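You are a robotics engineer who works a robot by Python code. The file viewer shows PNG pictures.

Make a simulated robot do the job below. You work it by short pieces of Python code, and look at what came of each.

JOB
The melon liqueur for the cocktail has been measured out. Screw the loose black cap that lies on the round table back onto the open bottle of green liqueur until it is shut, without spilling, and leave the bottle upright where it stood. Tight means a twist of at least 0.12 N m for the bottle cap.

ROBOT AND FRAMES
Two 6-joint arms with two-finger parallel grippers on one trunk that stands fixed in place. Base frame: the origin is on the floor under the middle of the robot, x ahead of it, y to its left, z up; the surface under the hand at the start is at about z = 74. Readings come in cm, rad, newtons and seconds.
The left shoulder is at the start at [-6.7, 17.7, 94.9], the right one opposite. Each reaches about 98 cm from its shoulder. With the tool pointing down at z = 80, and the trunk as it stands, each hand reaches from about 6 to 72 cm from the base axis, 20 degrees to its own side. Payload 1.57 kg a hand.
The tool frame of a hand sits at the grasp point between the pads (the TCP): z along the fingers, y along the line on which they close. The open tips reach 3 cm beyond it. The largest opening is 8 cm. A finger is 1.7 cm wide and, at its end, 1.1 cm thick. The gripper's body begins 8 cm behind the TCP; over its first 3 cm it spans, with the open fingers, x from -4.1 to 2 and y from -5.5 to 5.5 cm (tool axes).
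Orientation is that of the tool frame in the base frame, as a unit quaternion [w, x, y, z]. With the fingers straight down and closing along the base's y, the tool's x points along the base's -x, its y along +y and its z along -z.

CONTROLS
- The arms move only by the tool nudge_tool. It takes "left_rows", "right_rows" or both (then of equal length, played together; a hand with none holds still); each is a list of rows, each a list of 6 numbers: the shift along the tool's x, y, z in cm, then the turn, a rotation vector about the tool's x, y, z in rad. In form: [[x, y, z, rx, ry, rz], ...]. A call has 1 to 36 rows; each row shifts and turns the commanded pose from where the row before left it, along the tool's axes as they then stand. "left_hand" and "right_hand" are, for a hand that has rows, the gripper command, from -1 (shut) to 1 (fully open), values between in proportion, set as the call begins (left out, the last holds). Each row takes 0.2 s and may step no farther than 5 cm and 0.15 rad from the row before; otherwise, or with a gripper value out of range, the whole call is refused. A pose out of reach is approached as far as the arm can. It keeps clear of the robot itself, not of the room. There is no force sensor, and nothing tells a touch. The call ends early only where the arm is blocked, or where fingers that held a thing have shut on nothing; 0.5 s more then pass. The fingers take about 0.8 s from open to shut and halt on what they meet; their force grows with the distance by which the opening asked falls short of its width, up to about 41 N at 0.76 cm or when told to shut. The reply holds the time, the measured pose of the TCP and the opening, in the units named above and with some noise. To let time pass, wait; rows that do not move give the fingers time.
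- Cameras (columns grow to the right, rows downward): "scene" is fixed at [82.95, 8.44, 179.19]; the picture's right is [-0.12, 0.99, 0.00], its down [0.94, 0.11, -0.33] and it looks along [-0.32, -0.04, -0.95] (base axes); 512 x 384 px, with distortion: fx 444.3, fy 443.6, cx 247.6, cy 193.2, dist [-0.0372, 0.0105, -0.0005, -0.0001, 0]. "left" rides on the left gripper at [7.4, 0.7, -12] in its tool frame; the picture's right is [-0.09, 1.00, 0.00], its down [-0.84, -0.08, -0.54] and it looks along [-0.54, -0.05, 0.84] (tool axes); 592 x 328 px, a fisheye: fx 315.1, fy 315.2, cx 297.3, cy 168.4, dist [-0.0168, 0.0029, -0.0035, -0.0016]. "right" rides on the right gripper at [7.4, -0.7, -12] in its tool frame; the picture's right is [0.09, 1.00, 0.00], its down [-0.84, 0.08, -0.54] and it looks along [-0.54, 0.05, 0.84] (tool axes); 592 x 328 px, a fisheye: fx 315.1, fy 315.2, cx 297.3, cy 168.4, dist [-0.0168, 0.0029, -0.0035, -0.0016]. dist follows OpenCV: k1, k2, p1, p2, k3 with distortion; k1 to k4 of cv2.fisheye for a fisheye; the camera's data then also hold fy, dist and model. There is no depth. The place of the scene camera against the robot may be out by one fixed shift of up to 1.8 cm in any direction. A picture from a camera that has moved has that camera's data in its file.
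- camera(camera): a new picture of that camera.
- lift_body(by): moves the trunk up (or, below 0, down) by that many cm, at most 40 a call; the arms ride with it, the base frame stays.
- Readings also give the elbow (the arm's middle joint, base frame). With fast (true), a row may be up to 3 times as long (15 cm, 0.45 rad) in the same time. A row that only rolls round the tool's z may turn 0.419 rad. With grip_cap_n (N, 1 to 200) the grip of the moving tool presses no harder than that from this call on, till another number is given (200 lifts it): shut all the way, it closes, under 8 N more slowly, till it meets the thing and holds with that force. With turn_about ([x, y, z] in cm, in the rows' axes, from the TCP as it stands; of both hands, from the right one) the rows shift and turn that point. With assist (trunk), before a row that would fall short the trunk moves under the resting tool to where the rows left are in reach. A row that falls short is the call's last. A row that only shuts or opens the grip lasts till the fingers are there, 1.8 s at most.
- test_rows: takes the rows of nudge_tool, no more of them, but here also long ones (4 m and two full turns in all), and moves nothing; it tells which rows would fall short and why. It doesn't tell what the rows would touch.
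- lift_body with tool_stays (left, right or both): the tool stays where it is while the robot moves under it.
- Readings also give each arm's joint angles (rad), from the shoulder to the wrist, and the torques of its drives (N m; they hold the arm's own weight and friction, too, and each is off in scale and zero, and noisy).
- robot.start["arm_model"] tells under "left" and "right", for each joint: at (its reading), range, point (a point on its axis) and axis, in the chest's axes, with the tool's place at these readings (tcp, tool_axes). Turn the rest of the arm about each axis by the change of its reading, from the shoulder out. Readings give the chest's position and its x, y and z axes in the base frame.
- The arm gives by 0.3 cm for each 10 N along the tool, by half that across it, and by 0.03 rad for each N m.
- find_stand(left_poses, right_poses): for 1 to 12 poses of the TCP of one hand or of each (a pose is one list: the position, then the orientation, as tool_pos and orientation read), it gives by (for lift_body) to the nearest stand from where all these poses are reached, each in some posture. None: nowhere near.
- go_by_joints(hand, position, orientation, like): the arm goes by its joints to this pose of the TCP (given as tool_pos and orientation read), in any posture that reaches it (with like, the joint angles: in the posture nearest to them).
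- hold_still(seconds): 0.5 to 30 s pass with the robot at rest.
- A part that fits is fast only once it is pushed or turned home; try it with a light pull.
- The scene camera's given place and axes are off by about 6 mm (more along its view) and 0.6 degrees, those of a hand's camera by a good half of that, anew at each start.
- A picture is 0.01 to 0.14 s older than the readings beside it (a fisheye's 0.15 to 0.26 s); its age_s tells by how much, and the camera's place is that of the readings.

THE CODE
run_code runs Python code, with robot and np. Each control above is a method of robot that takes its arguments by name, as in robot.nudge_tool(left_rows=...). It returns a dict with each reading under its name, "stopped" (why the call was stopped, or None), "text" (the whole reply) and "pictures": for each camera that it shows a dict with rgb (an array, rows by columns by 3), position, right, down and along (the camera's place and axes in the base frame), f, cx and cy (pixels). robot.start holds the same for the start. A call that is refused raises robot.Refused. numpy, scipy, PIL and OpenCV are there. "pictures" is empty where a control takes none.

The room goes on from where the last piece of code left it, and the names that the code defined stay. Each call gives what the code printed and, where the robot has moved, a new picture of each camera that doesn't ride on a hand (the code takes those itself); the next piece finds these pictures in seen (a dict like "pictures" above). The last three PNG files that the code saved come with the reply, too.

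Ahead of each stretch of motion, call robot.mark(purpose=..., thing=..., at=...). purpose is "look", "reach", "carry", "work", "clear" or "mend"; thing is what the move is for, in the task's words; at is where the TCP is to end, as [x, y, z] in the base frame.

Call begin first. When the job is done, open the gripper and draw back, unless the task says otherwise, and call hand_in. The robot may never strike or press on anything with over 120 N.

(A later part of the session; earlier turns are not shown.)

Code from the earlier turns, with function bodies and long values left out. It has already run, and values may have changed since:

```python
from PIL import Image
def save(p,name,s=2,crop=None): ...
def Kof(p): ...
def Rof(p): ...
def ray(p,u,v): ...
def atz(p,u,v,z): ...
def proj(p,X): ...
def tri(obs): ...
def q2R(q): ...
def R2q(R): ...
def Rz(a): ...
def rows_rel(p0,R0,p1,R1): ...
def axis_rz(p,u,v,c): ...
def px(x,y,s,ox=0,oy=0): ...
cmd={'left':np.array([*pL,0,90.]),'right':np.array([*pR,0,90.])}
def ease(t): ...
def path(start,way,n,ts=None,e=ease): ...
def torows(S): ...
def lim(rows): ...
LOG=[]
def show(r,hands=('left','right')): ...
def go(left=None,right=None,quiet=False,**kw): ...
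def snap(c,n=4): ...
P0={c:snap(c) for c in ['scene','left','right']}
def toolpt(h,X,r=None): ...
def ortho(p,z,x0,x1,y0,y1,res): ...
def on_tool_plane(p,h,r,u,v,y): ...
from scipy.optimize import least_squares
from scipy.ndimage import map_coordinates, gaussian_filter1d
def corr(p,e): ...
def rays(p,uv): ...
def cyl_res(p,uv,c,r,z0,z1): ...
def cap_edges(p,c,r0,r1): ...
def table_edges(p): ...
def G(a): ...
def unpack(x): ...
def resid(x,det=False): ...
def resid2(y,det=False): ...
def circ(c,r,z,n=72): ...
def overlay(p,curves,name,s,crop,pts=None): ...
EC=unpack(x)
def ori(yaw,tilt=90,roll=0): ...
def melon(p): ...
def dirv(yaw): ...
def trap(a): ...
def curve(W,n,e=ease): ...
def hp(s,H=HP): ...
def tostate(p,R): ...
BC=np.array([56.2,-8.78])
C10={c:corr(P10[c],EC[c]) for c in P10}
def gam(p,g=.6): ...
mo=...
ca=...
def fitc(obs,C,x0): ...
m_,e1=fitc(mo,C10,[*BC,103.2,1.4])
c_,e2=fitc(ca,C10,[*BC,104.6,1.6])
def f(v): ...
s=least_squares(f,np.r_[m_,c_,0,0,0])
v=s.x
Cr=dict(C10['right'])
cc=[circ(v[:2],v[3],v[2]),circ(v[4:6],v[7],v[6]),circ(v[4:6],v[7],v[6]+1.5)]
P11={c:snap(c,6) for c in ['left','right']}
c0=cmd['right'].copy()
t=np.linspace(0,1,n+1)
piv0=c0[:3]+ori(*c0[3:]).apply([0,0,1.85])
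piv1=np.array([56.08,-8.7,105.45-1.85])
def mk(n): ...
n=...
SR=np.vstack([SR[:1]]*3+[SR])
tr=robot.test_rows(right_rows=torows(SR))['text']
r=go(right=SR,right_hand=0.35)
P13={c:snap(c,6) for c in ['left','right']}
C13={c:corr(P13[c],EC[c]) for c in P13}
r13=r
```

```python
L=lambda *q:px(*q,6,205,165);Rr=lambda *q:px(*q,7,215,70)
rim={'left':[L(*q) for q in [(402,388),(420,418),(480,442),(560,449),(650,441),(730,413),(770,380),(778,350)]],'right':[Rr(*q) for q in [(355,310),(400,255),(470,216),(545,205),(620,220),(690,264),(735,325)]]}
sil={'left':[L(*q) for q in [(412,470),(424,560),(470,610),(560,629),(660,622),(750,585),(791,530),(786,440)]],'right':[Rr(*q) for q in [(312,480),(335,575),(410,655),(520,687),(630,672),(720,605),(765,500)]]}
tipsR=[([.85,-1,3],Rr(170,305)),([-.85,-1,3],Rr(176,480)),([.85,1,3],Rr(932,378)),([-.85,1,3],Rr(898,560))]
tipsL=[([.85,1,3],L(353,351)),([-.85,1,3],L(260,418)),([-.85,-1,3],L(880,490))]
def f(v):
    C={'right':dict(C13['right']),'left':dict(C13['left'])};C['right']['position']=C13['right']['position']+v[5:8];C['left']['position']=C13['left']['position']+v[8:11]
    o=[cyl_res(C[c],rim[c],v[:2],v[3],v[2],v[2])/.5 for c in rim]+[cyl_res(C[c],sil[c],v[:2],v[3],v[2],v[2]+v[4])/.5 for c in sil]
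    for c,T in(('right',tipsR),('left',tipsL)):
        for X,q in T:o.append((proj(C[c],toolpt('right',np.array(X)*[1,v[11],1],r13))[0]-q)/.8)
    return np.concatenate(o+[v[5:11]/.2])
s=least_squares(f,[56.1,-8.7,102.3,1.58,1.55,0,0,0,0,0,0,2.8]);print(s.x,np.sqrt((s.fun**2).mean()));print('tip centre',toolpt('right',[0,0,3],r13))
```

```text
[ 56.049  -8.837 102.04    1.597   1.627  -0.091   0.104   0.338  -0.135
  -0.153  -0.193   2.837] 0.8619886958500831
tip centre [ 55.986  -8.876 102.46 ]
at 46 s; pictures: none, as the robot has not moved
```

```python
c0=cmd['right'].copy()
robot.mark(purpose='reach',thing='black cap',at=[56.1,-8.72,105.25])
r=go(right=np.array([c0,c0+[.02,-.02,-.2,0,0,0]]+[c0+[.02,-.02,-.2,0,0,0]]*4),right_hand=-1,grip_cap_n=28)
P14={c:snap(c,3) for c in ['left','right']}
print(robot.camera(camera='left').keys())
assert 3.0<r['right_gripper_width']<3.5
def screw(deg,dz,n,press=0):
    c0=cmd['right'].copy();t=np.linspace(0,1,n+1);s=trap(.2)(t)
    S=np.array([c0]*(n+1));S[:,5]+=deg*s;S[:,2]-=dz*s+press*np.clip(t*n/2,0,1);return S
SR=screw(240,.2,36,press=.1);print(lim(torows(SR)))
tr=robot.test_rows(right_rows=torows(SR))['text'];print(tr);assert 'every row' in tr
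robot.mark(purpose='work',thing='screw the black cap onto the bottle',at=[float(v) for v in SR[-1,:3]])
r=go(right=SR)
P15={c:snap(c,4) for c in ['left','right']}
def side(ps,name,s,crop):
    Image.fromarray(np.hstack([np.array(Image.fromarray(gam(p)['rgb']).crop(crop).resize(((crop[2]-crop[0])*s,(crop[3]-crop[1])*s),Image.LANCZOS)) for p in ps])).save(name)
side([P14['left'],P15['left']],'a.png',3,(180,0,420,300));side([P14['right'],P15['right']],'b.png',6,(225,70,365,190))
print(melon(P14['left']),melon(P15['left']))
```

```text
t 46.9 stopped None chest [-9.7, -0.02, 95.37]
left pos [55.74, -8.45, 98.5] cmd [ 55.759  -8.545  98.7   -28.     21.      0.   ] rot err [0.002 0.001 0.002] w 4.44
   q [-0.379, 0.201, 0.0, 2.058, 0.372, 0.232, -0.463] tau [-0.33, -20.64, 0.17, -7.33, 0.03, -0.63, -0.07]
right pos [55.97, -8.79, 105.39] cmd [ 56.1   -8.72 105.25 176.    90.     0.  ] rot err [-0.    -0.002 -0.   ] w 3.24
   q [-0.157, 0.564, 0.0, 1.133, -0.028, 1.401, -2.911] tau [2.3, -22.96, 0.62, -10.78, -0.4, -0.13, -0.13]
dict_keys(['stopped', 'text', 'taken', 'pictures'])
(np.float64(0.05), np.float64(0.145))
every row is in reach
t 54.2 stopped None chest [-9.69, -0.03, 95.37]
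left pos [55.71, -8.45, 98.51] cmd [ 55.759  -8.545  98.7   -28.     21.      0.   ] rot err [-0.     0.001  0.001] w 4.44
   q [-0.377, 0.199, 0.0, 2.056, 0.374, 0.234, -0.463] tau [0.23, -19.62, 0.17, -7.28, -0.07, -1.11, 0.06]
right pos [56.11, -8.92, 104.84] cmd [ 56.1   -8.72 104.95 176.    90.   240.  ] rot err [ 0.001 -0.006  0.004] w 3.25
   q [-0.155, 0.562, 0.0, 1.143, -0.024, 1.4, 1.267] tau [0.3, -23.99, -0.31, -9.93, 0.11, 0.67, -0.02]
(array([283.234, 107.734]), array([ 255,   85,   56,   48, 1978], dtype=int32)) (array([283.668, 107.376]), array([ 255,   85,   56,   48, 1954], dtype=int32))
at 54 s; pictures: scene, a.png, b.png
```

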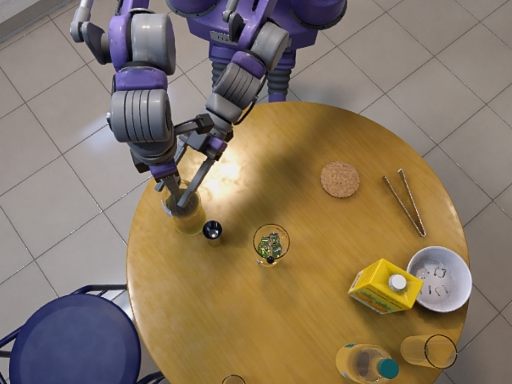

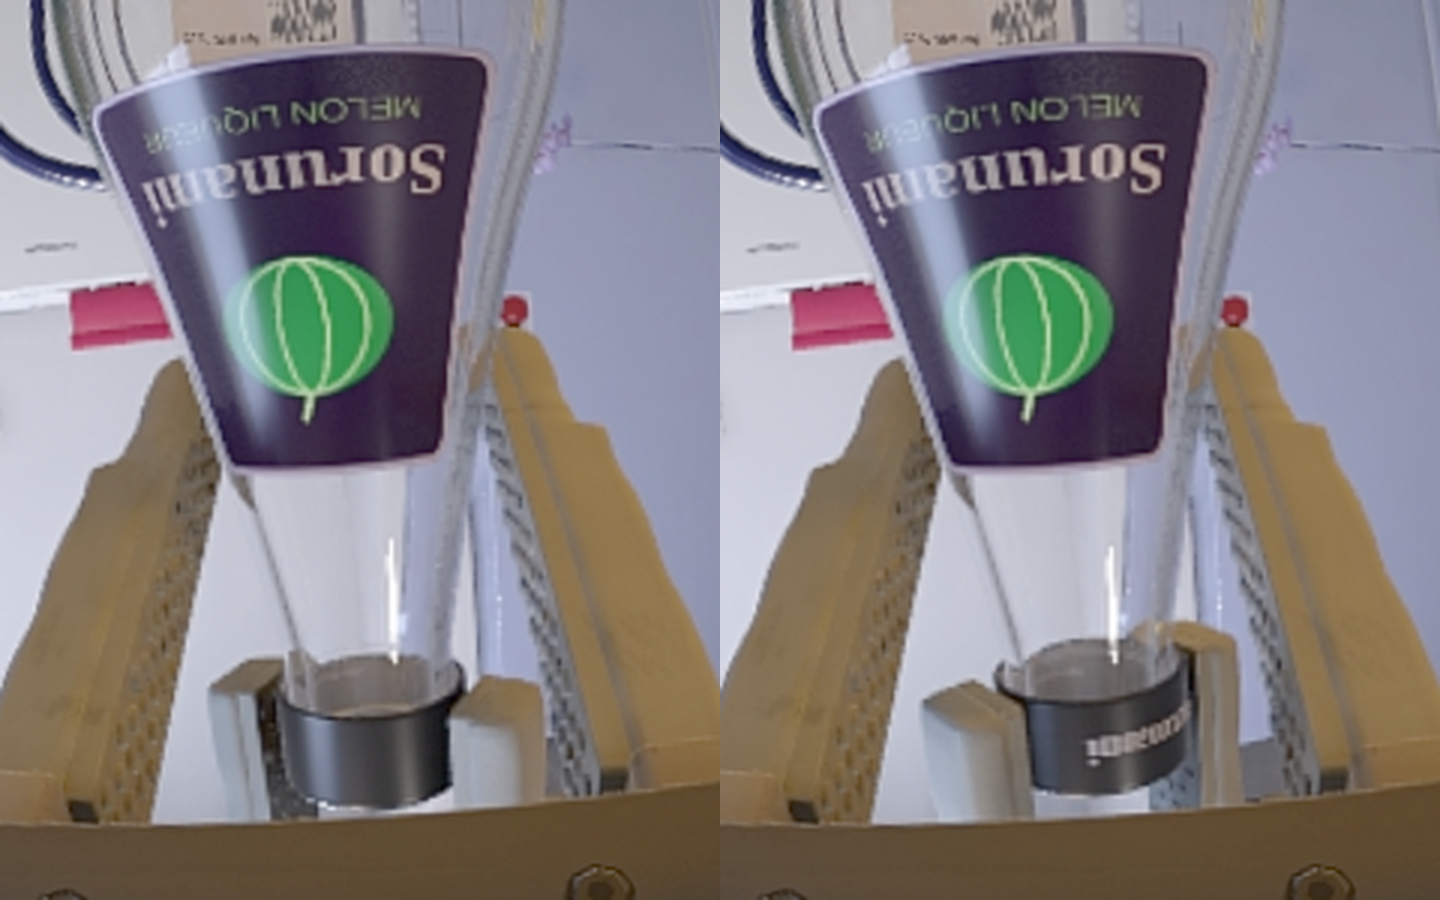

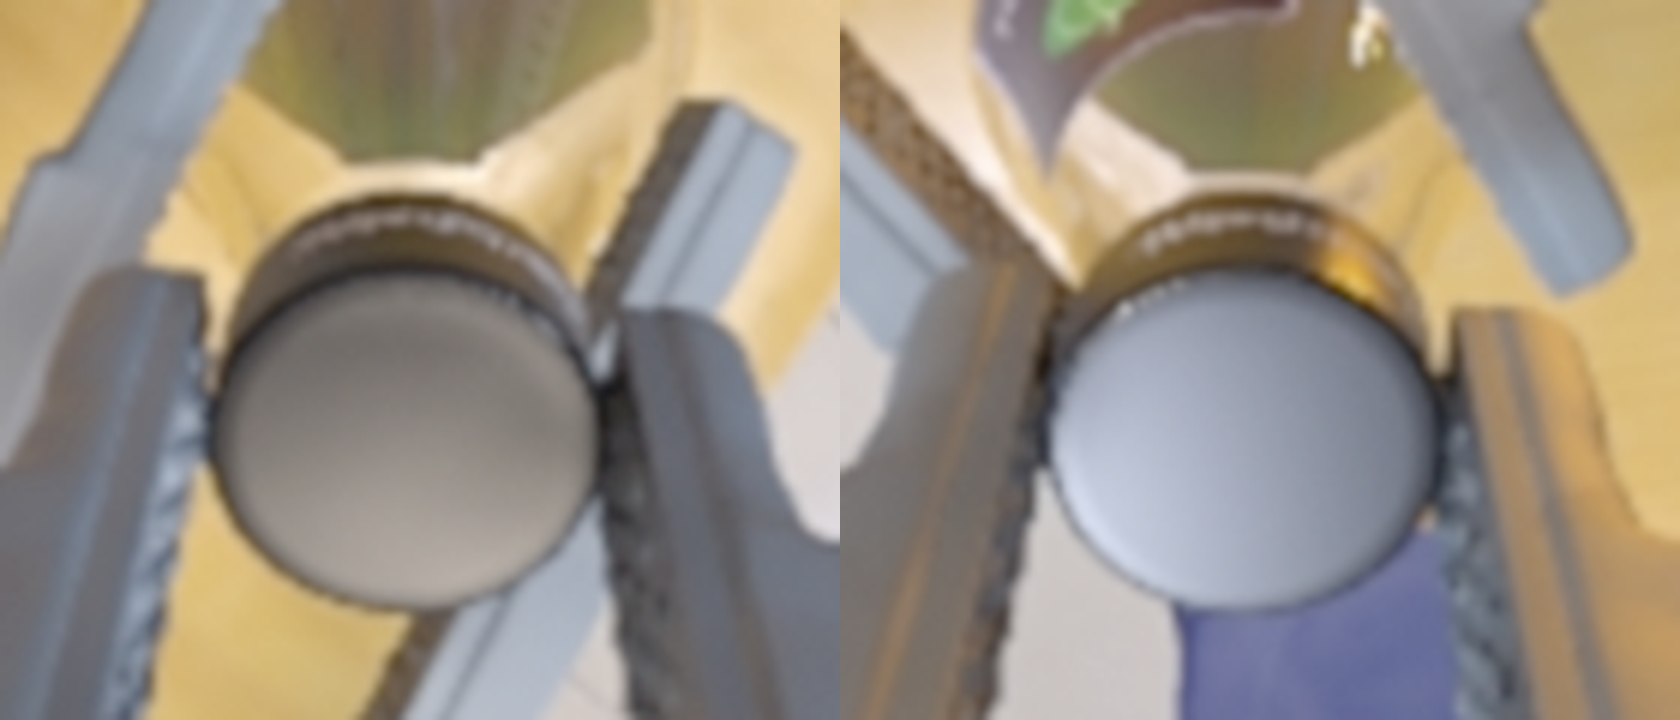

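```python
SR=screw(96,.04,15);print(lim(torows(SR)))
tr=robot.test_rows(right_rows=torows(SR))['text'];print(tr);assert 'every row' in tr
r=go(right=SR)
P16={c:snap(c,4) for c in ['left','right']}
side([P15['left'],P16['left']],'a.png',3,(180,0,420,300));side([P15['right'],P16['right']],'b.png',6,(225,70,365,190))
print(melon(P16['left']))
```

```text
(np.float64(0.0), np.float64(0.14))
every row is in reach
t 57.5 stopped None chest [-9.7, -0.03, 95.37]
left pos [55.74, -8.45, 98.51] cmd [ 55.759  -8.545  98.7   -28.     21.      0.   ] rot err [-0.    -0.     0.001] w 4.44
   q [-0.377, 0.201, 0.0, 2.056, 0.377, 0.234, -0.468] tau [-0.51, -20.54, 0.37, -7.54, 0.15, -0.71, -0.12]
right pos [56.0, -8.71, 104.94] cmd [ 56.1   -8.72 104.91 176.    90.   336.  ] rot err [0.    0.    0.005] w 3.25
   q [-0.157, 0.56, 0.0, 1.148, -0.028, 1.403, 2.948] tau [-0.13, -22.07, -0.16, -10.67, 0.08, -0.15, -0.06]
(array([283.339, 107.485]), array([ 255,   85,   56,   48, 1982], dtype=int32))
at 58 s; pictures: scene, a.png, b.png
```

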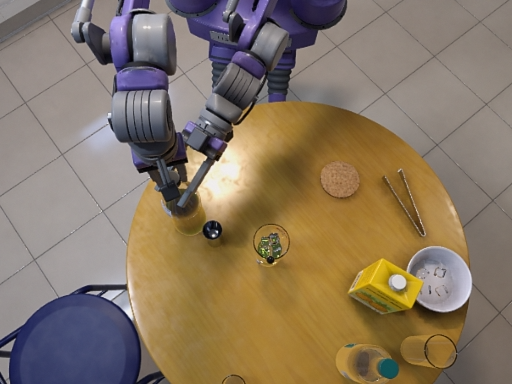

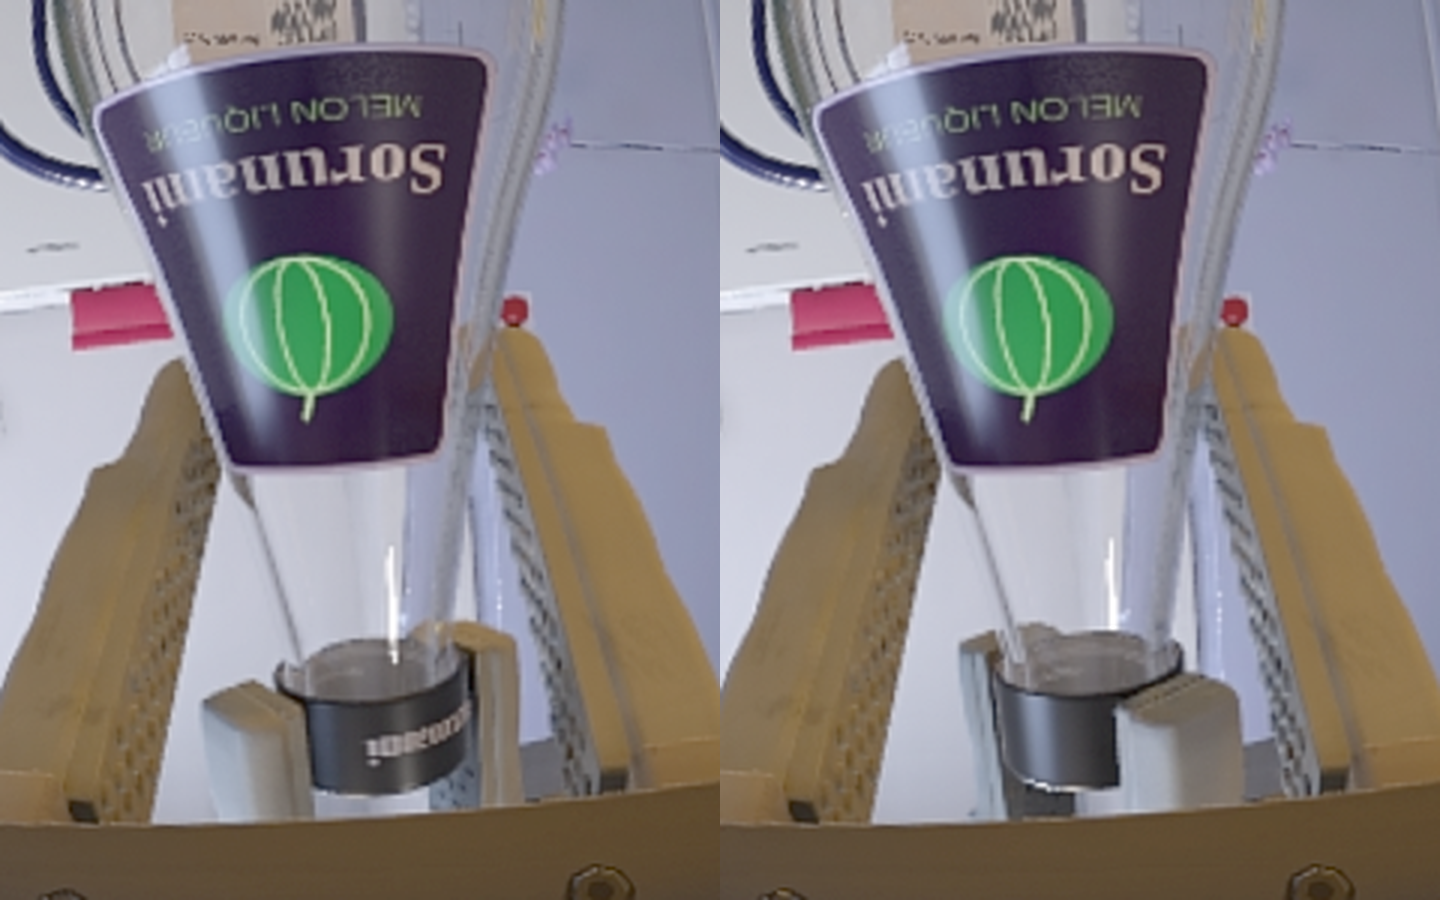

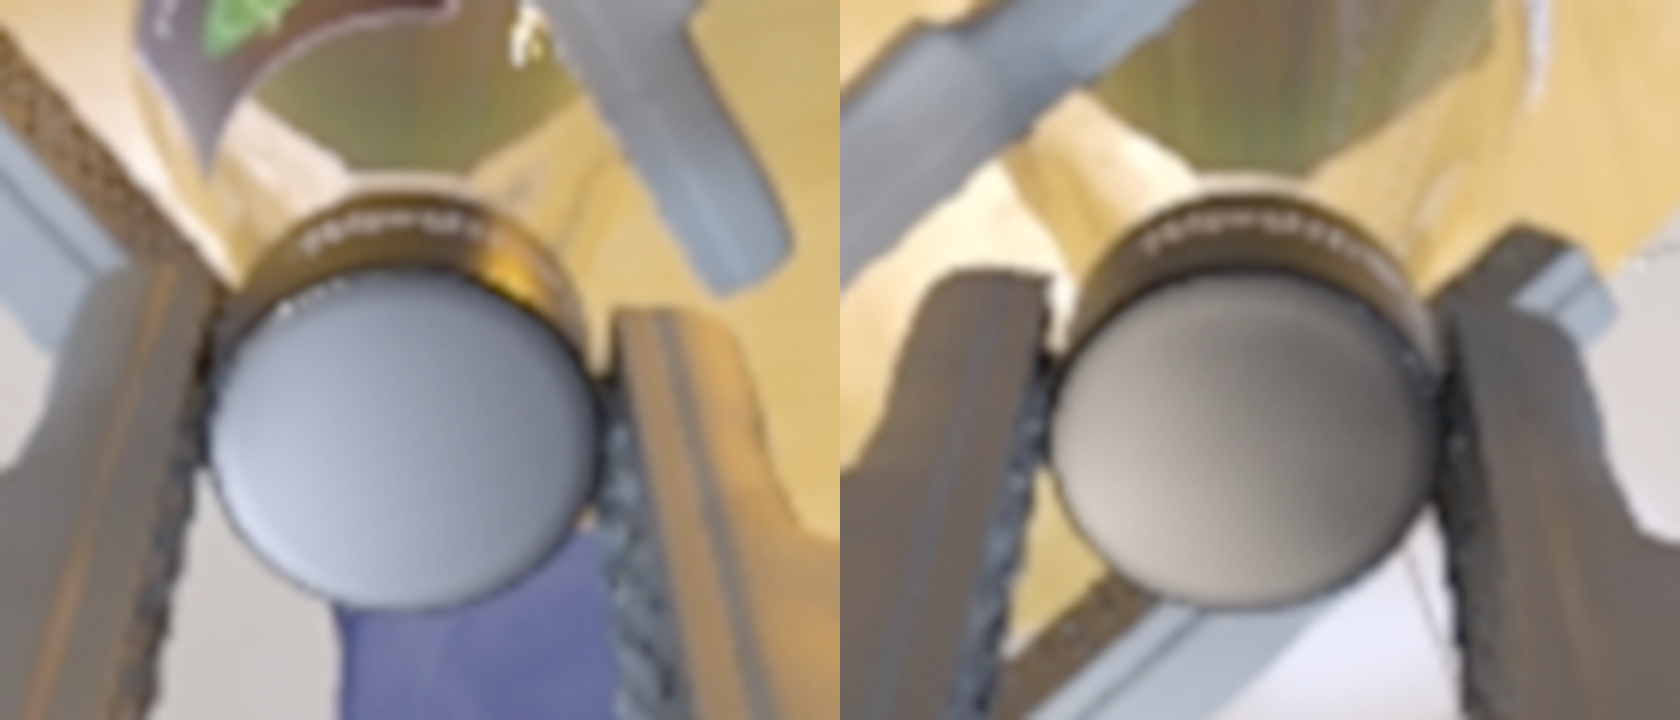

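```python
c0=cmd['right'].copy();n=16
S=np.array([c0]*(n+1));S[:,5]-=270*trap(.25)(np.linspace(0,1,n+1));S=np.vstack([S[:1]]*3+[S])
rows=[[0.,0.,0.,0.,0.,float(np.radians(d))] for d in np.diff(S[:,5])];print(lim(rows))
robot.mark(purpose='work',thing='black cap: wind the wrist back for the next turn',at=[float(v) for v in c0[:3]])
r=robot.nudge_tool(right_rows=rows,right_hand=0.2);LOG.append(r);cmd['right']=S[-1].copy();show(r,['right'])
assert r['stopped'] is None
P17={c:snap(c,4) for c in ['left','right']}
robot.mark(purpose='work',thing='screw the black cap tight',at=[float(v) for v in c0[:3]])
r=go(right=np.array([cmd['right']]*2),right_hand=-1,quiet=True);show(r,['right'])
P18={c:snap(c,4) for c in ['left','right']}
r=go(right=screw(90,.09,14))
P19={c:snap(c,4) for c in ['left','right']}
side([P17['left'],P19['left']],'a.png',3,(180,0,420,300));side([P18['right'],P19['right']],'b.png',6,(225,70,365,190))
print(melon(P19['left']))
```

```text
(np.float64(0.0), np.float64(0.393))
t 62.0 stopped None chest [-9.7, -0.03, 95.37]
right pos [55.98, -8.75, 104.89] cmd [ 56.1   -8.72 104.91 176.    90.    66.  ] rot err [-0.001 -0.002  0.006] w 4.84
   q [-0.157, 0.557, 0.0, 1.152, -0.028, 1.401, -1.766] tau [-0.67, -22.51, 0.06, -10.91, 0.06, -0.13, -0.05]
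t 63.6 stopped None chest [-9.7, -0.03, 95.37]
right pos [56.19, -8.66, 104.85] cmd [ 56.1   -8.72 104.91 176.    90.    66.  ] rot err [ 0.002 -0.001  0.006] w 3.28
   q [-0.157, 0.562, 0.0, 1.148, -0.026, 1.401, -1.766] tau [-0.29, -23.68, 0.08, -10.67, 0.06, 0.68, -0.17]
t 66.8 stopped None chest [-9.74, -0.05, 95.37]
left pos [55.62, -8.72, 98.87] cmd [ 55.759  -8.545  98.7   -28.     21.      0.   ] rot err [-0.006 -0.002 -0.013] w 4.3
   q [-0.375, 0.199, 0.0, 2.056, 0.459, 0.237, -0.546] tau [1.91, -20.36, 0.04, -5.77, -0.24, -0.1, 0.03]
right pos [55.97, -8.69, 104.85] cmd [ 56.1   -8.72 104.82 176.    90.   156.  ] rot err [-0.002 -0.002  0.009] w 3.26
   q [-0.157, 0.555, 0.0, 1.155, -0.03, 1.401, -0.201] tau [0.35, -23.18, 0.23, -9.8, 0.23, 0.34, 0.23]
(array([289.523, 102.652]), array([ 262,   80,   57,   49, 2175], dtype=int32))
at 67 s; pictures: scene, a.png, b.png
```

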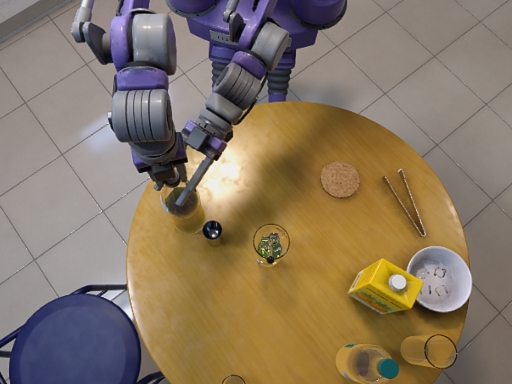

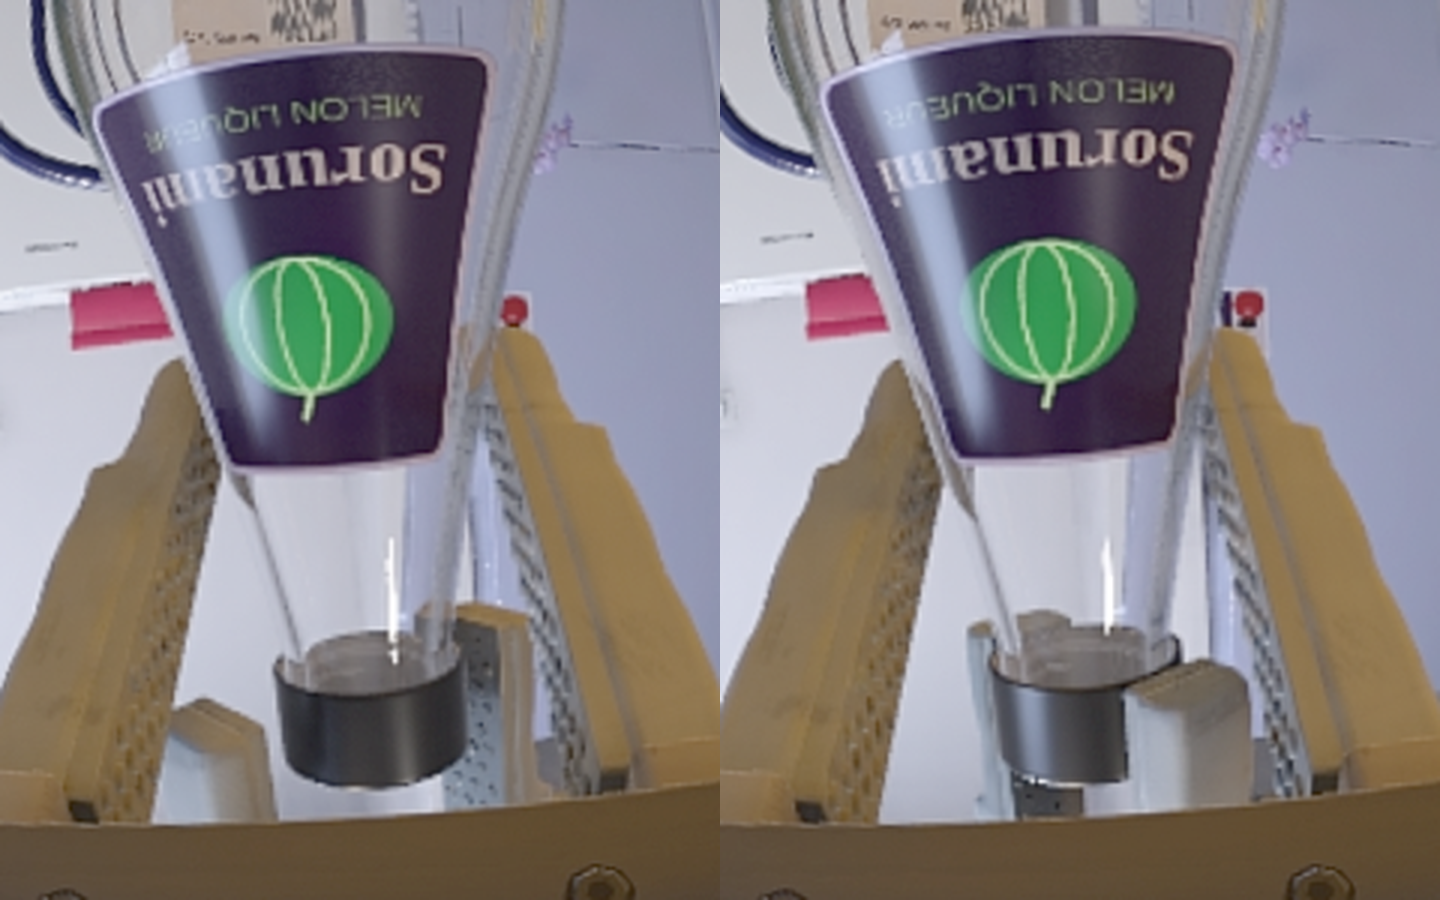

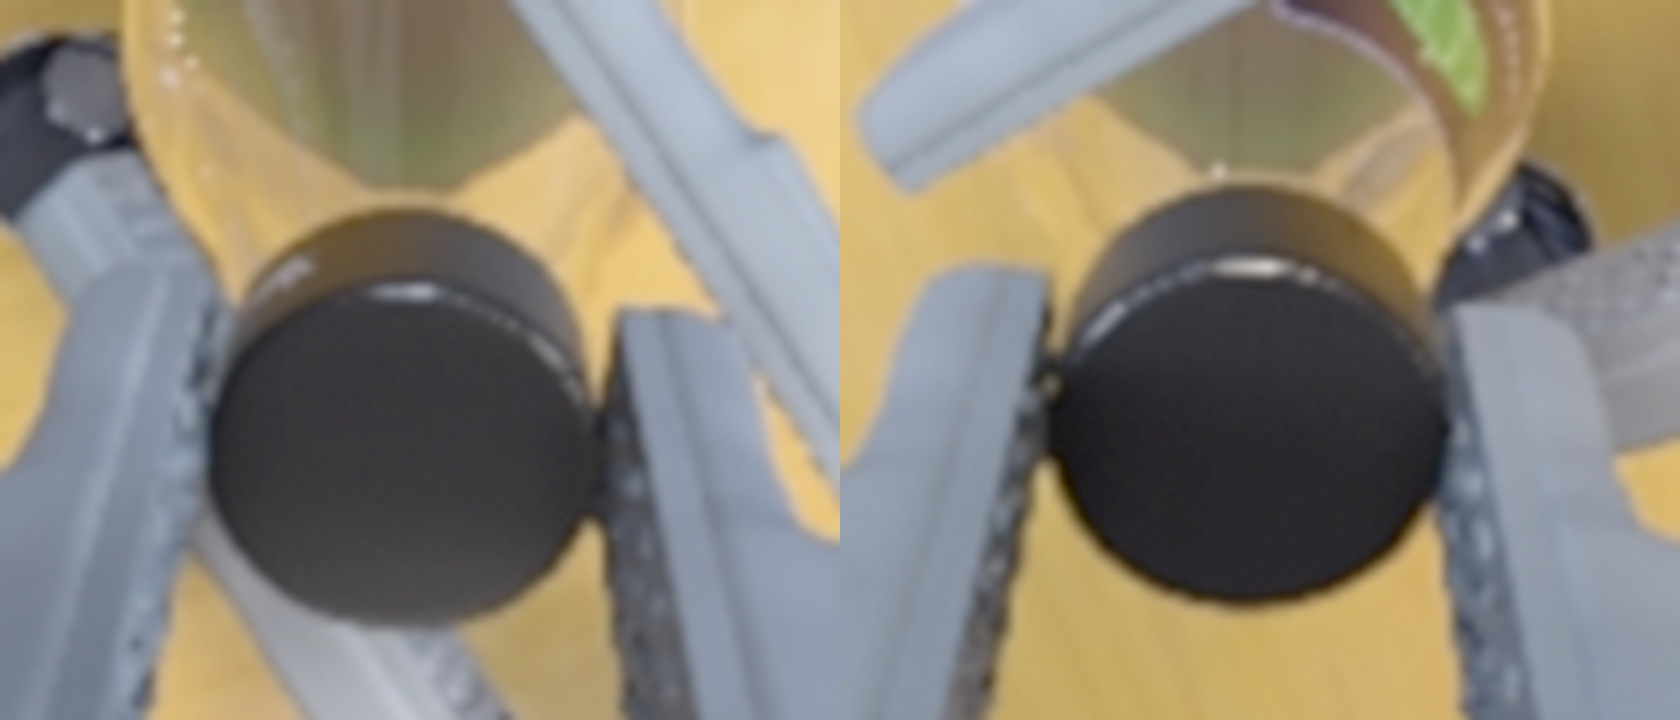

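```python
base=[q['right_joint torques'][6] for q in LOG[:-1]];print('baseline',np.mean(base),np.std(base))
r=robot.hold_still(seconds=0.5);LOG.append(r);show(r)
assert r['right_joint torques'][6]-np.mean(base)>0.15
n=17;c0=cmd['right'].copy()
SR=path(c0,[c0+[-.3,-.2,3.2,0,0,0],[52,-15,112,176,90,165],[45,-27,114,176,90,176]],n-2,ts=[0,.2,.55,1]);SR=np.vstack([SR[:1]]*2+[SR])
SL=path(cmd['left'],[cmd['left']+[-.1,-.05,4.1,0,0,0]],7);SL=np.vstack([SL[:1]]*(n-7)+[SL])
print(lim(torows(SR)))
tr=robot.test_rows(left_rows=torows(SL),right_rows=torows(SR))['text'];print(tr);assert 'every row' in tr
robot.mark(purpose='clear',thing='black cap (right hand lets go; the left hand moves up to carry the bottle by it)',at=[float(v) for v in SR[-1,:3]])
r=go(right=np.array([c0]*2),right_hand=0.5,quiet=True)
r=go(SL[2:],SR[2:],left_hand=0.5)
P20={c:snap(c,4) for c in ['left','right','scene']};C20={c:corr(P20[c],EC[c]) for c in P20};r20=r
save(gam(P20['left']),'a.png',6,(205,90,385,230));save(P20['scene'],'b.png',8,(130,140,250,260));save(P20['right'],'c.png',2)
```

```text
baseline -0.08777777777777777 0.040490815907308
t 67.3 stopped None chest [-9.74, -0.05, 95.37]
left pos [55.61, -8.71, 98.87] cmd [ 55.759  -8.545  98.7   -28.     21.      0.   ] rot err [-0.008 -0.003 -0.014] w 4.3
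   q [-0.375, 0.199, 0.0, 2.056, 0.454, 0.236, -0.541] tau [2.15, -19.66, -0.07, -5.87, -0.35, 0.13, 0.02]
right pos [55.95, -8.69, 104.85] cmd [ 56.1   -8.72 104.82 176.    90.   156.  ] rot err [ 0.001 -0.004  0.009] w 3.25
   q [-0.157, 0.555, 0.0, 1.157, -0.028, 1.401, -0.199] tau [-0.22, -23.47, 0.46, -10.13, 0.05, 0.32, 0.12]
(np.float64(2.87), np.float64(0.059))
every row is in reach
t 71.4 stopped None chest [-9.7, -0.04, 95.37]
left pos [55.76, -8.54, 102.66] cmd [ 55.659  -8.595 102.8   -28.     21.      0.   ] rot err [-0.003 -0.001 -0.003] w 5.99
   q [-0.38, 0.133, 0.0, 1.932, 0.393, 0.234, -0.482] tau [-0.42, -20.34, 0.32, -8.06, -0.03, -0.83, 0.04]
right pos [44.94, -27.14, 113.92] cmd [ 45. -27. 114. 176.  90. 176.] rot err [0.004 0.002 0.   ] w 6.03
   q [0.213, 0.218, 0.0, 1.058, 0.04, 1.408, -0.216] tau [0.01, -17.38, 0.86, -10.52, 0.04, 0.04, -0.05]
at 71 s; pictures: scene, a.png, b.png, c.png
```

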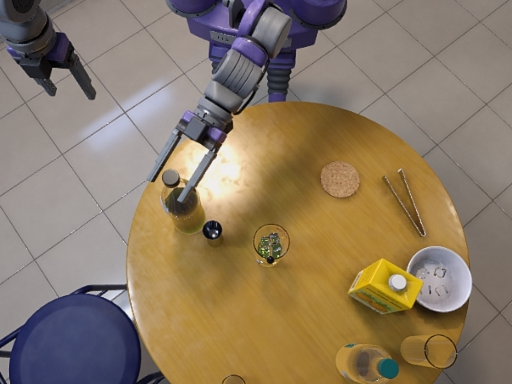

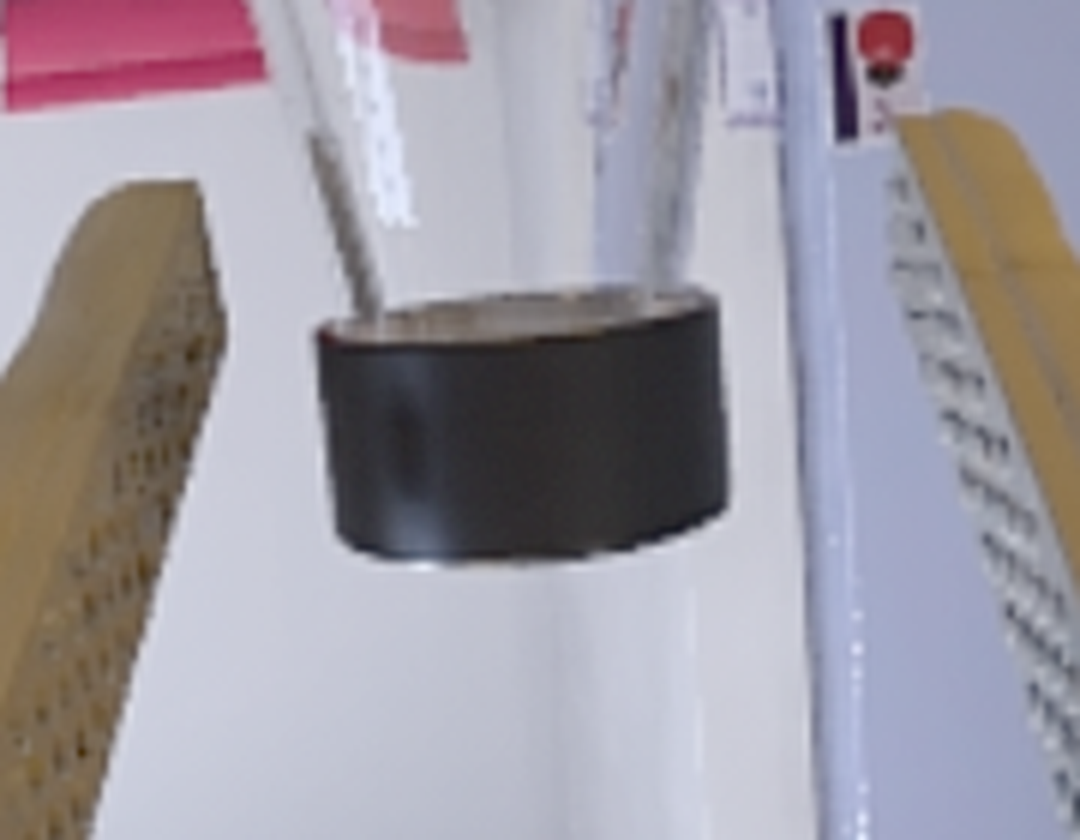

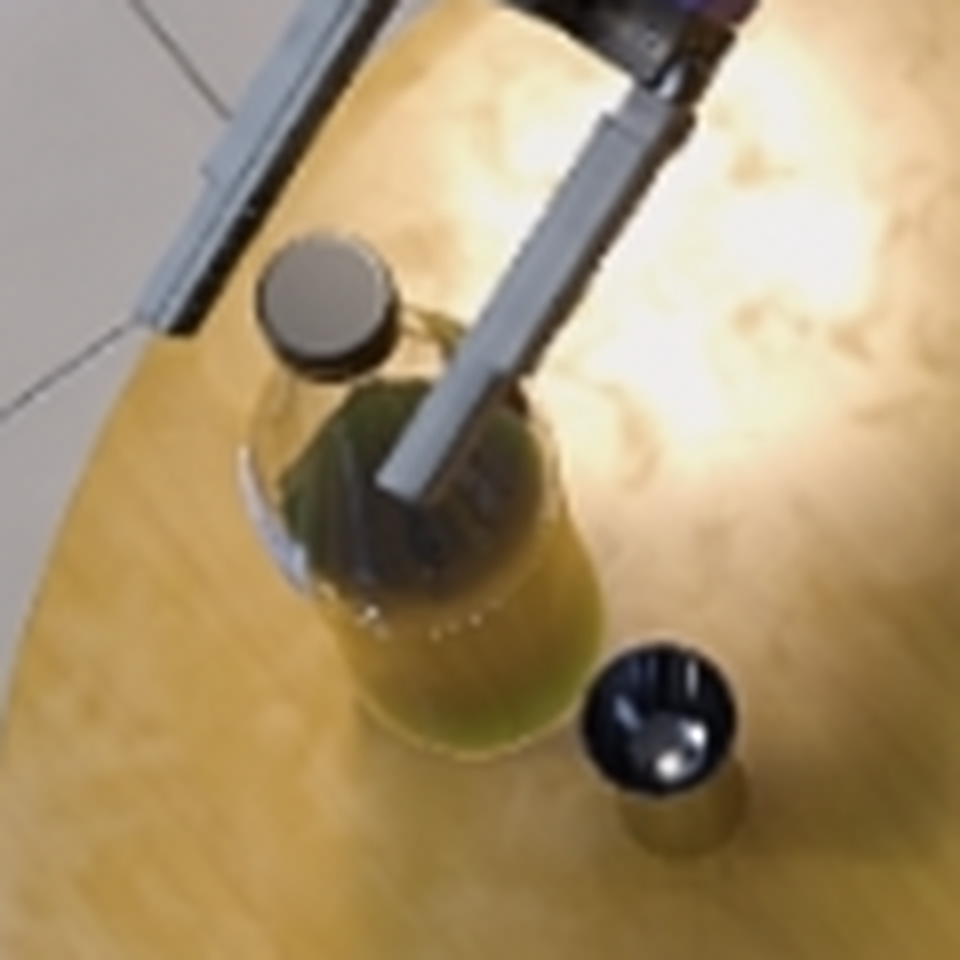

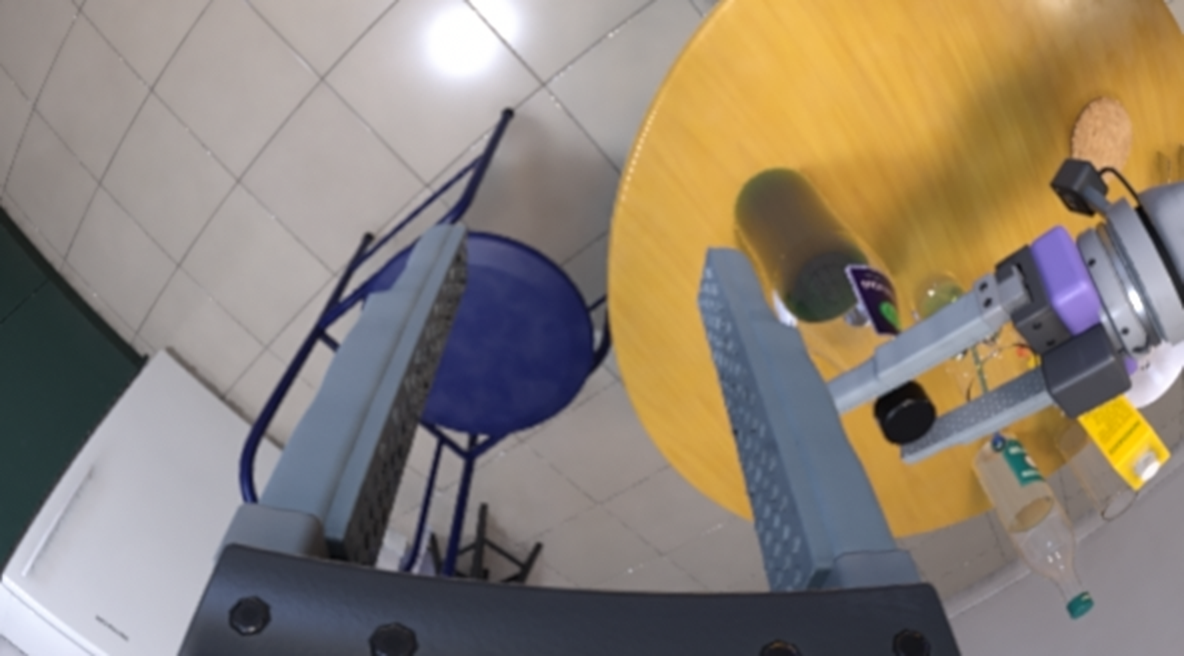

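```python
L=lambda *q:px(*q,6,205,90);Sx=lambda *q:px(*q,8,130,140)
sil={'left':[L(*q) for q in [(316,335),(326,430),(337,530),(380,558),(470,563),(570,559),(670,538),(728,505),(723,400),(718,300)]],'scene':[Sx(*q) for q in [(255,295),(275,250),(320,231),(370,250),(400,315),(380,360),(330,381),(280,355)]]}
rim={'left':[L(*q) for q in [(350,343),(430,345),(520,340),(610,328),(690,312)]]}
s=least_squares(lambda v:np.concatenate([cyl_res(C20[c],rim[c],v[:2],v[3],v[2],v[2]) for c in rim]+[cyl_res(C20[c],sil[c],v[:2],v[3],v[2],v[2]+v[4]) for c in sil]),[56.1,-8.7,101.8,1.58,1.55]);print(s.x,np.sqrt((s.fun**2).mean()))
CC=np.r_[s.x[:2],s.x[2]+s.x[4]/2];ct=q2R(r20['left_orientation']).inv().apply(CC-r20['left_tool_pos']);print('cap centre in tool',ct)
```

```text
[ 56.018  -8.867 101.934   1.563   1.608] 0.5767562991813578
cap centre in tool [-0.209 -0.167  0.329]
at 71 s; pictures: none, as the robot has not moved
```

```python
def capblob(p):
    g=p['rgb'].astype(float).mean(2)[120:230,285:300].mean(1);d=gaussian_filter1d(g,1,order=1);return 120+d.argmin(),120+d.argmax()
c0=cmd['left'].copy();c1=c0.copy();c1[:3]+=ori(*c0[3:]).apply([0,-.1,0])
robot.mark(purpose='reach',thing='capped top of the bottle',at=[float(v) for v in c1[:3]])
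r=go(np.array([c0]+[c1]*6),left_hand=-1,grip_cap_n=200,quiet=True);show(r,['left']);rg=r
P21=snap('left',2);print(capblob(P20['left']),capblob(P21))
assert 3.0<r['left_gripper_width']<3.5
HOME=np.array([82.6,3.79])
robot.mark(purpose='carry',thing='bottle of green liqueur back to where it stood',at=[82.22,3.85,102.8])
r=go(path(c1,[c1+[0,0,2,0,0,0]],5),quiet=True);show(r,['left'])
P22=snap('left',2);print(capblob(P22))
side([P21,P22],'a.png',3,(180,0,420,260))
assert abs(capblob(P22)[1]-capblob(P21)[1])<=3
BW=[(60,-10.9,-25.5),(65,-9.9,-22),(74,-3.9,-15.5),(*HOME,-9)]
WL=[cmd['left']]+[[*(np.array(b[:2])-.38*dirv(b[2])),104.8,b[2],21,0] for b in BW];WL[-1][2]=104.3
SL=curve(WL,30)
print('jigger clearance',min(np.linalg.norm(a[:2]+.38*dirv(a[3])-[60.07,-2.2])-6 for a in SL))
tr=robot.test_rows(left_rows=torows(SL))['text'];print(tr);assert 'every row' in tr
r=go(SL,quiet=True);show(r,['left'])
P23={c:snap(c,3) for c in ['left','scene']};print(capblob(P23['left']))
side([P21,P22,P23['left']],'a.png',2,(180,0,420,260));side([P0['scene'],P23['scene']],'b.png',6,(180,280,290,384))
```

```text
t 72.7 stopped None chest [-9.71, -0.04, 95.37]
left pos [55.44, -8.63, 102.69] cmd [ 55.612  -8.684 102.8   -28.     21.      0.   ] rot err [-0.004 -0.002 -0.006] w 3.25
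   q [-0.384, 0.129, 0.0, 1.934, 0.379, 0.232, -0.468] tau [0.18, -19.78, 0.44, -8.13, 0.02, -1.04, -0.04]
(np.int64(138), np.int64(183)) (np.int64(134), np.int64(179))
t 74.2 stopped None chest [-9.64, -0.04, 95.38]
left pos [55.49, -8.53, 104.7] cmd [ 55.612  -8.684 104.8   -28.     21.      0.   ] rot err [-0.002  0.002 -0.003] w 3.25
   q [-0.386, 0.099, 0.0, 1.868, 0.37, 0.232, -0.459] tau [-1.24, -21.21, 0.26, -11.09, 0.2, -3.3, 0.03]
(np.int64(134), np.int64(179))
jigger clearance 1.834538802300619
every row is in reach
t 80.9 stopped None chest [-9.52, -0.06, 95.42]
left pos [82.28, 3.94, 104.2] cmd [ 82.225   3.849 104.3    -9.     21.      0.   ] rot err [-0.001  0.002  0.003] w 3.25
   q [-0.161, 0.778, 0.0, 1.44, -0.059, 0.202, 0.037] tau [-0.85, -38.89, 0.25, -12.19, -0.02, -3.64, -0.06]
(np.int64(141), np.int64(179))
at 81 s; pictures: scene, a.png, b.png
```

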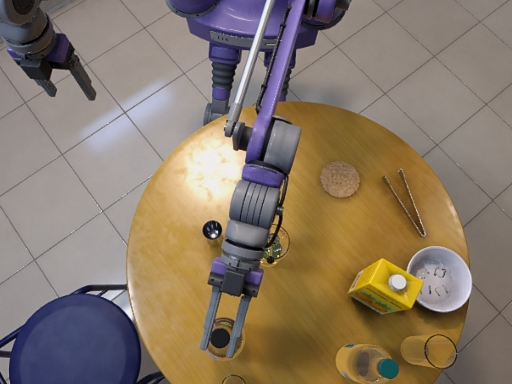

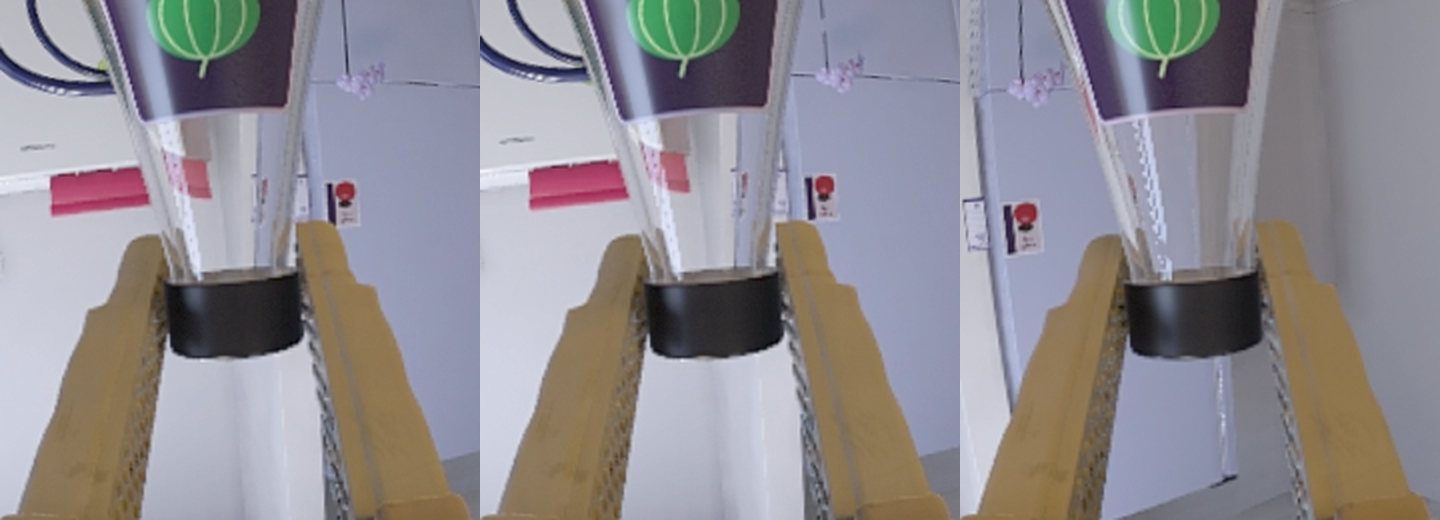

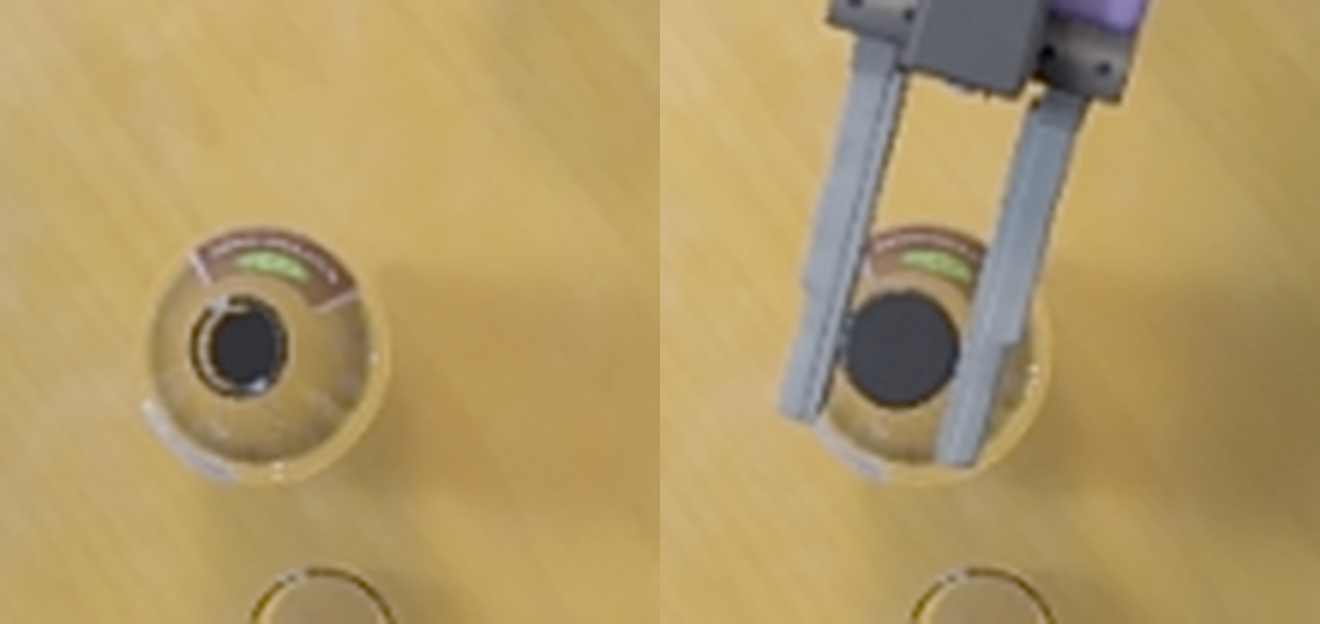

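```python
c0=cmd['left'].copy()
r=go(path(c0,[c0+[0,0,-1.6,0,0,0]],6),quiet=True);show(r,['left'])
if r['left_joint torques'][5]<-2.3:
    r=go(path(cmd['left'],[cmd['left']+[0,0,-.2,0,0,0]],2),quiet=True);show(r,['left'])
assert r['left_joint torques'][5]>-2.6
c0=cmd['left'].copy()
SL=path(c0,[[75,5,106,-9,22,0],[54,14,115,-4,45,0]],14);SL=np.vstack([SL[:1]]*4+[SL]);print(lim(torows(SL)))
tr=robot.test_rows(left_rows=torows(SL))['text'];print(tr);assert 'every row' in tr
robot.mark(purpose='clear',thing='bottle of green liqueur',at=[54,14,115])
r=go(SL,left_hand=1)
P24={c:snap(c,4) for c in ['left','right','scene']}
side([P0['scene'],P24['scene']],'a.png',2,(110,90,490,384));save(P24['left'],'b.png',3)
```

```text
t 82.3 stopped None chest [-9.52, -0.06, 95.42]
left pos [82.19, 3.99, 102.72] cmd [ 82.225   3.849 102.7    -9.     21.      0.   ] rot err [-0.001  0.002  0.003] w 3.25
   q [-0.161, 0.78, 0.0, 1.487, -0.054, 0.202, 0.03] tau [-1.07, -38.71, 0.29, -12.16, -0.07, -3.46, -0.01]
t 82.9 stopped None chest [-9.57, 0.03, 95.47]
left pos [82.25, 3.99, 102.72] cmd [ 82.225   3.849 102.5    -9.     21.      0.   ] rot err [-0.002  0.005  0.002] w 3.25
   q [-0.161, 0.78, 0.0, 1.489, -0.054, 0.201, 0.031] tau [-1.02, -37.3, 0.22, -10.44, -0.04, -2.51, -0.04]
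(np.float64(3.63), np.float64(0.067))
every row is in reach
t 88.4 stopped None chest [-9.6, 0.03, 95.46]
left pos [54.15, 14.17, 114.92] cmd [ 54.  14. 115.  -4.  45.   0.] rot err [-0.002  0.003  0.002] w 7.97
   q [-0.061, -0.056, 0.0, 1.304, 0.002, 0.62, -0.014] tau [-0.14, -16.6, -0.14, -8.7, -0.02, -0.74, 0.0]
right pos [45.04, -27.0, 113.88] cmd [ 45. -27. 114. 176.  90. 176.] rot err [0.002 0.004 0.   ] w 6.03
   q [0.213, 0.22, 0.0, 1.058, 0.038, 1.408, -0.216] tau [1.09, -17.01, 0.66, -10.82, 0.13, -0.01, -0.11]
at 88 s; pictures: scene, a.png, b.png
```

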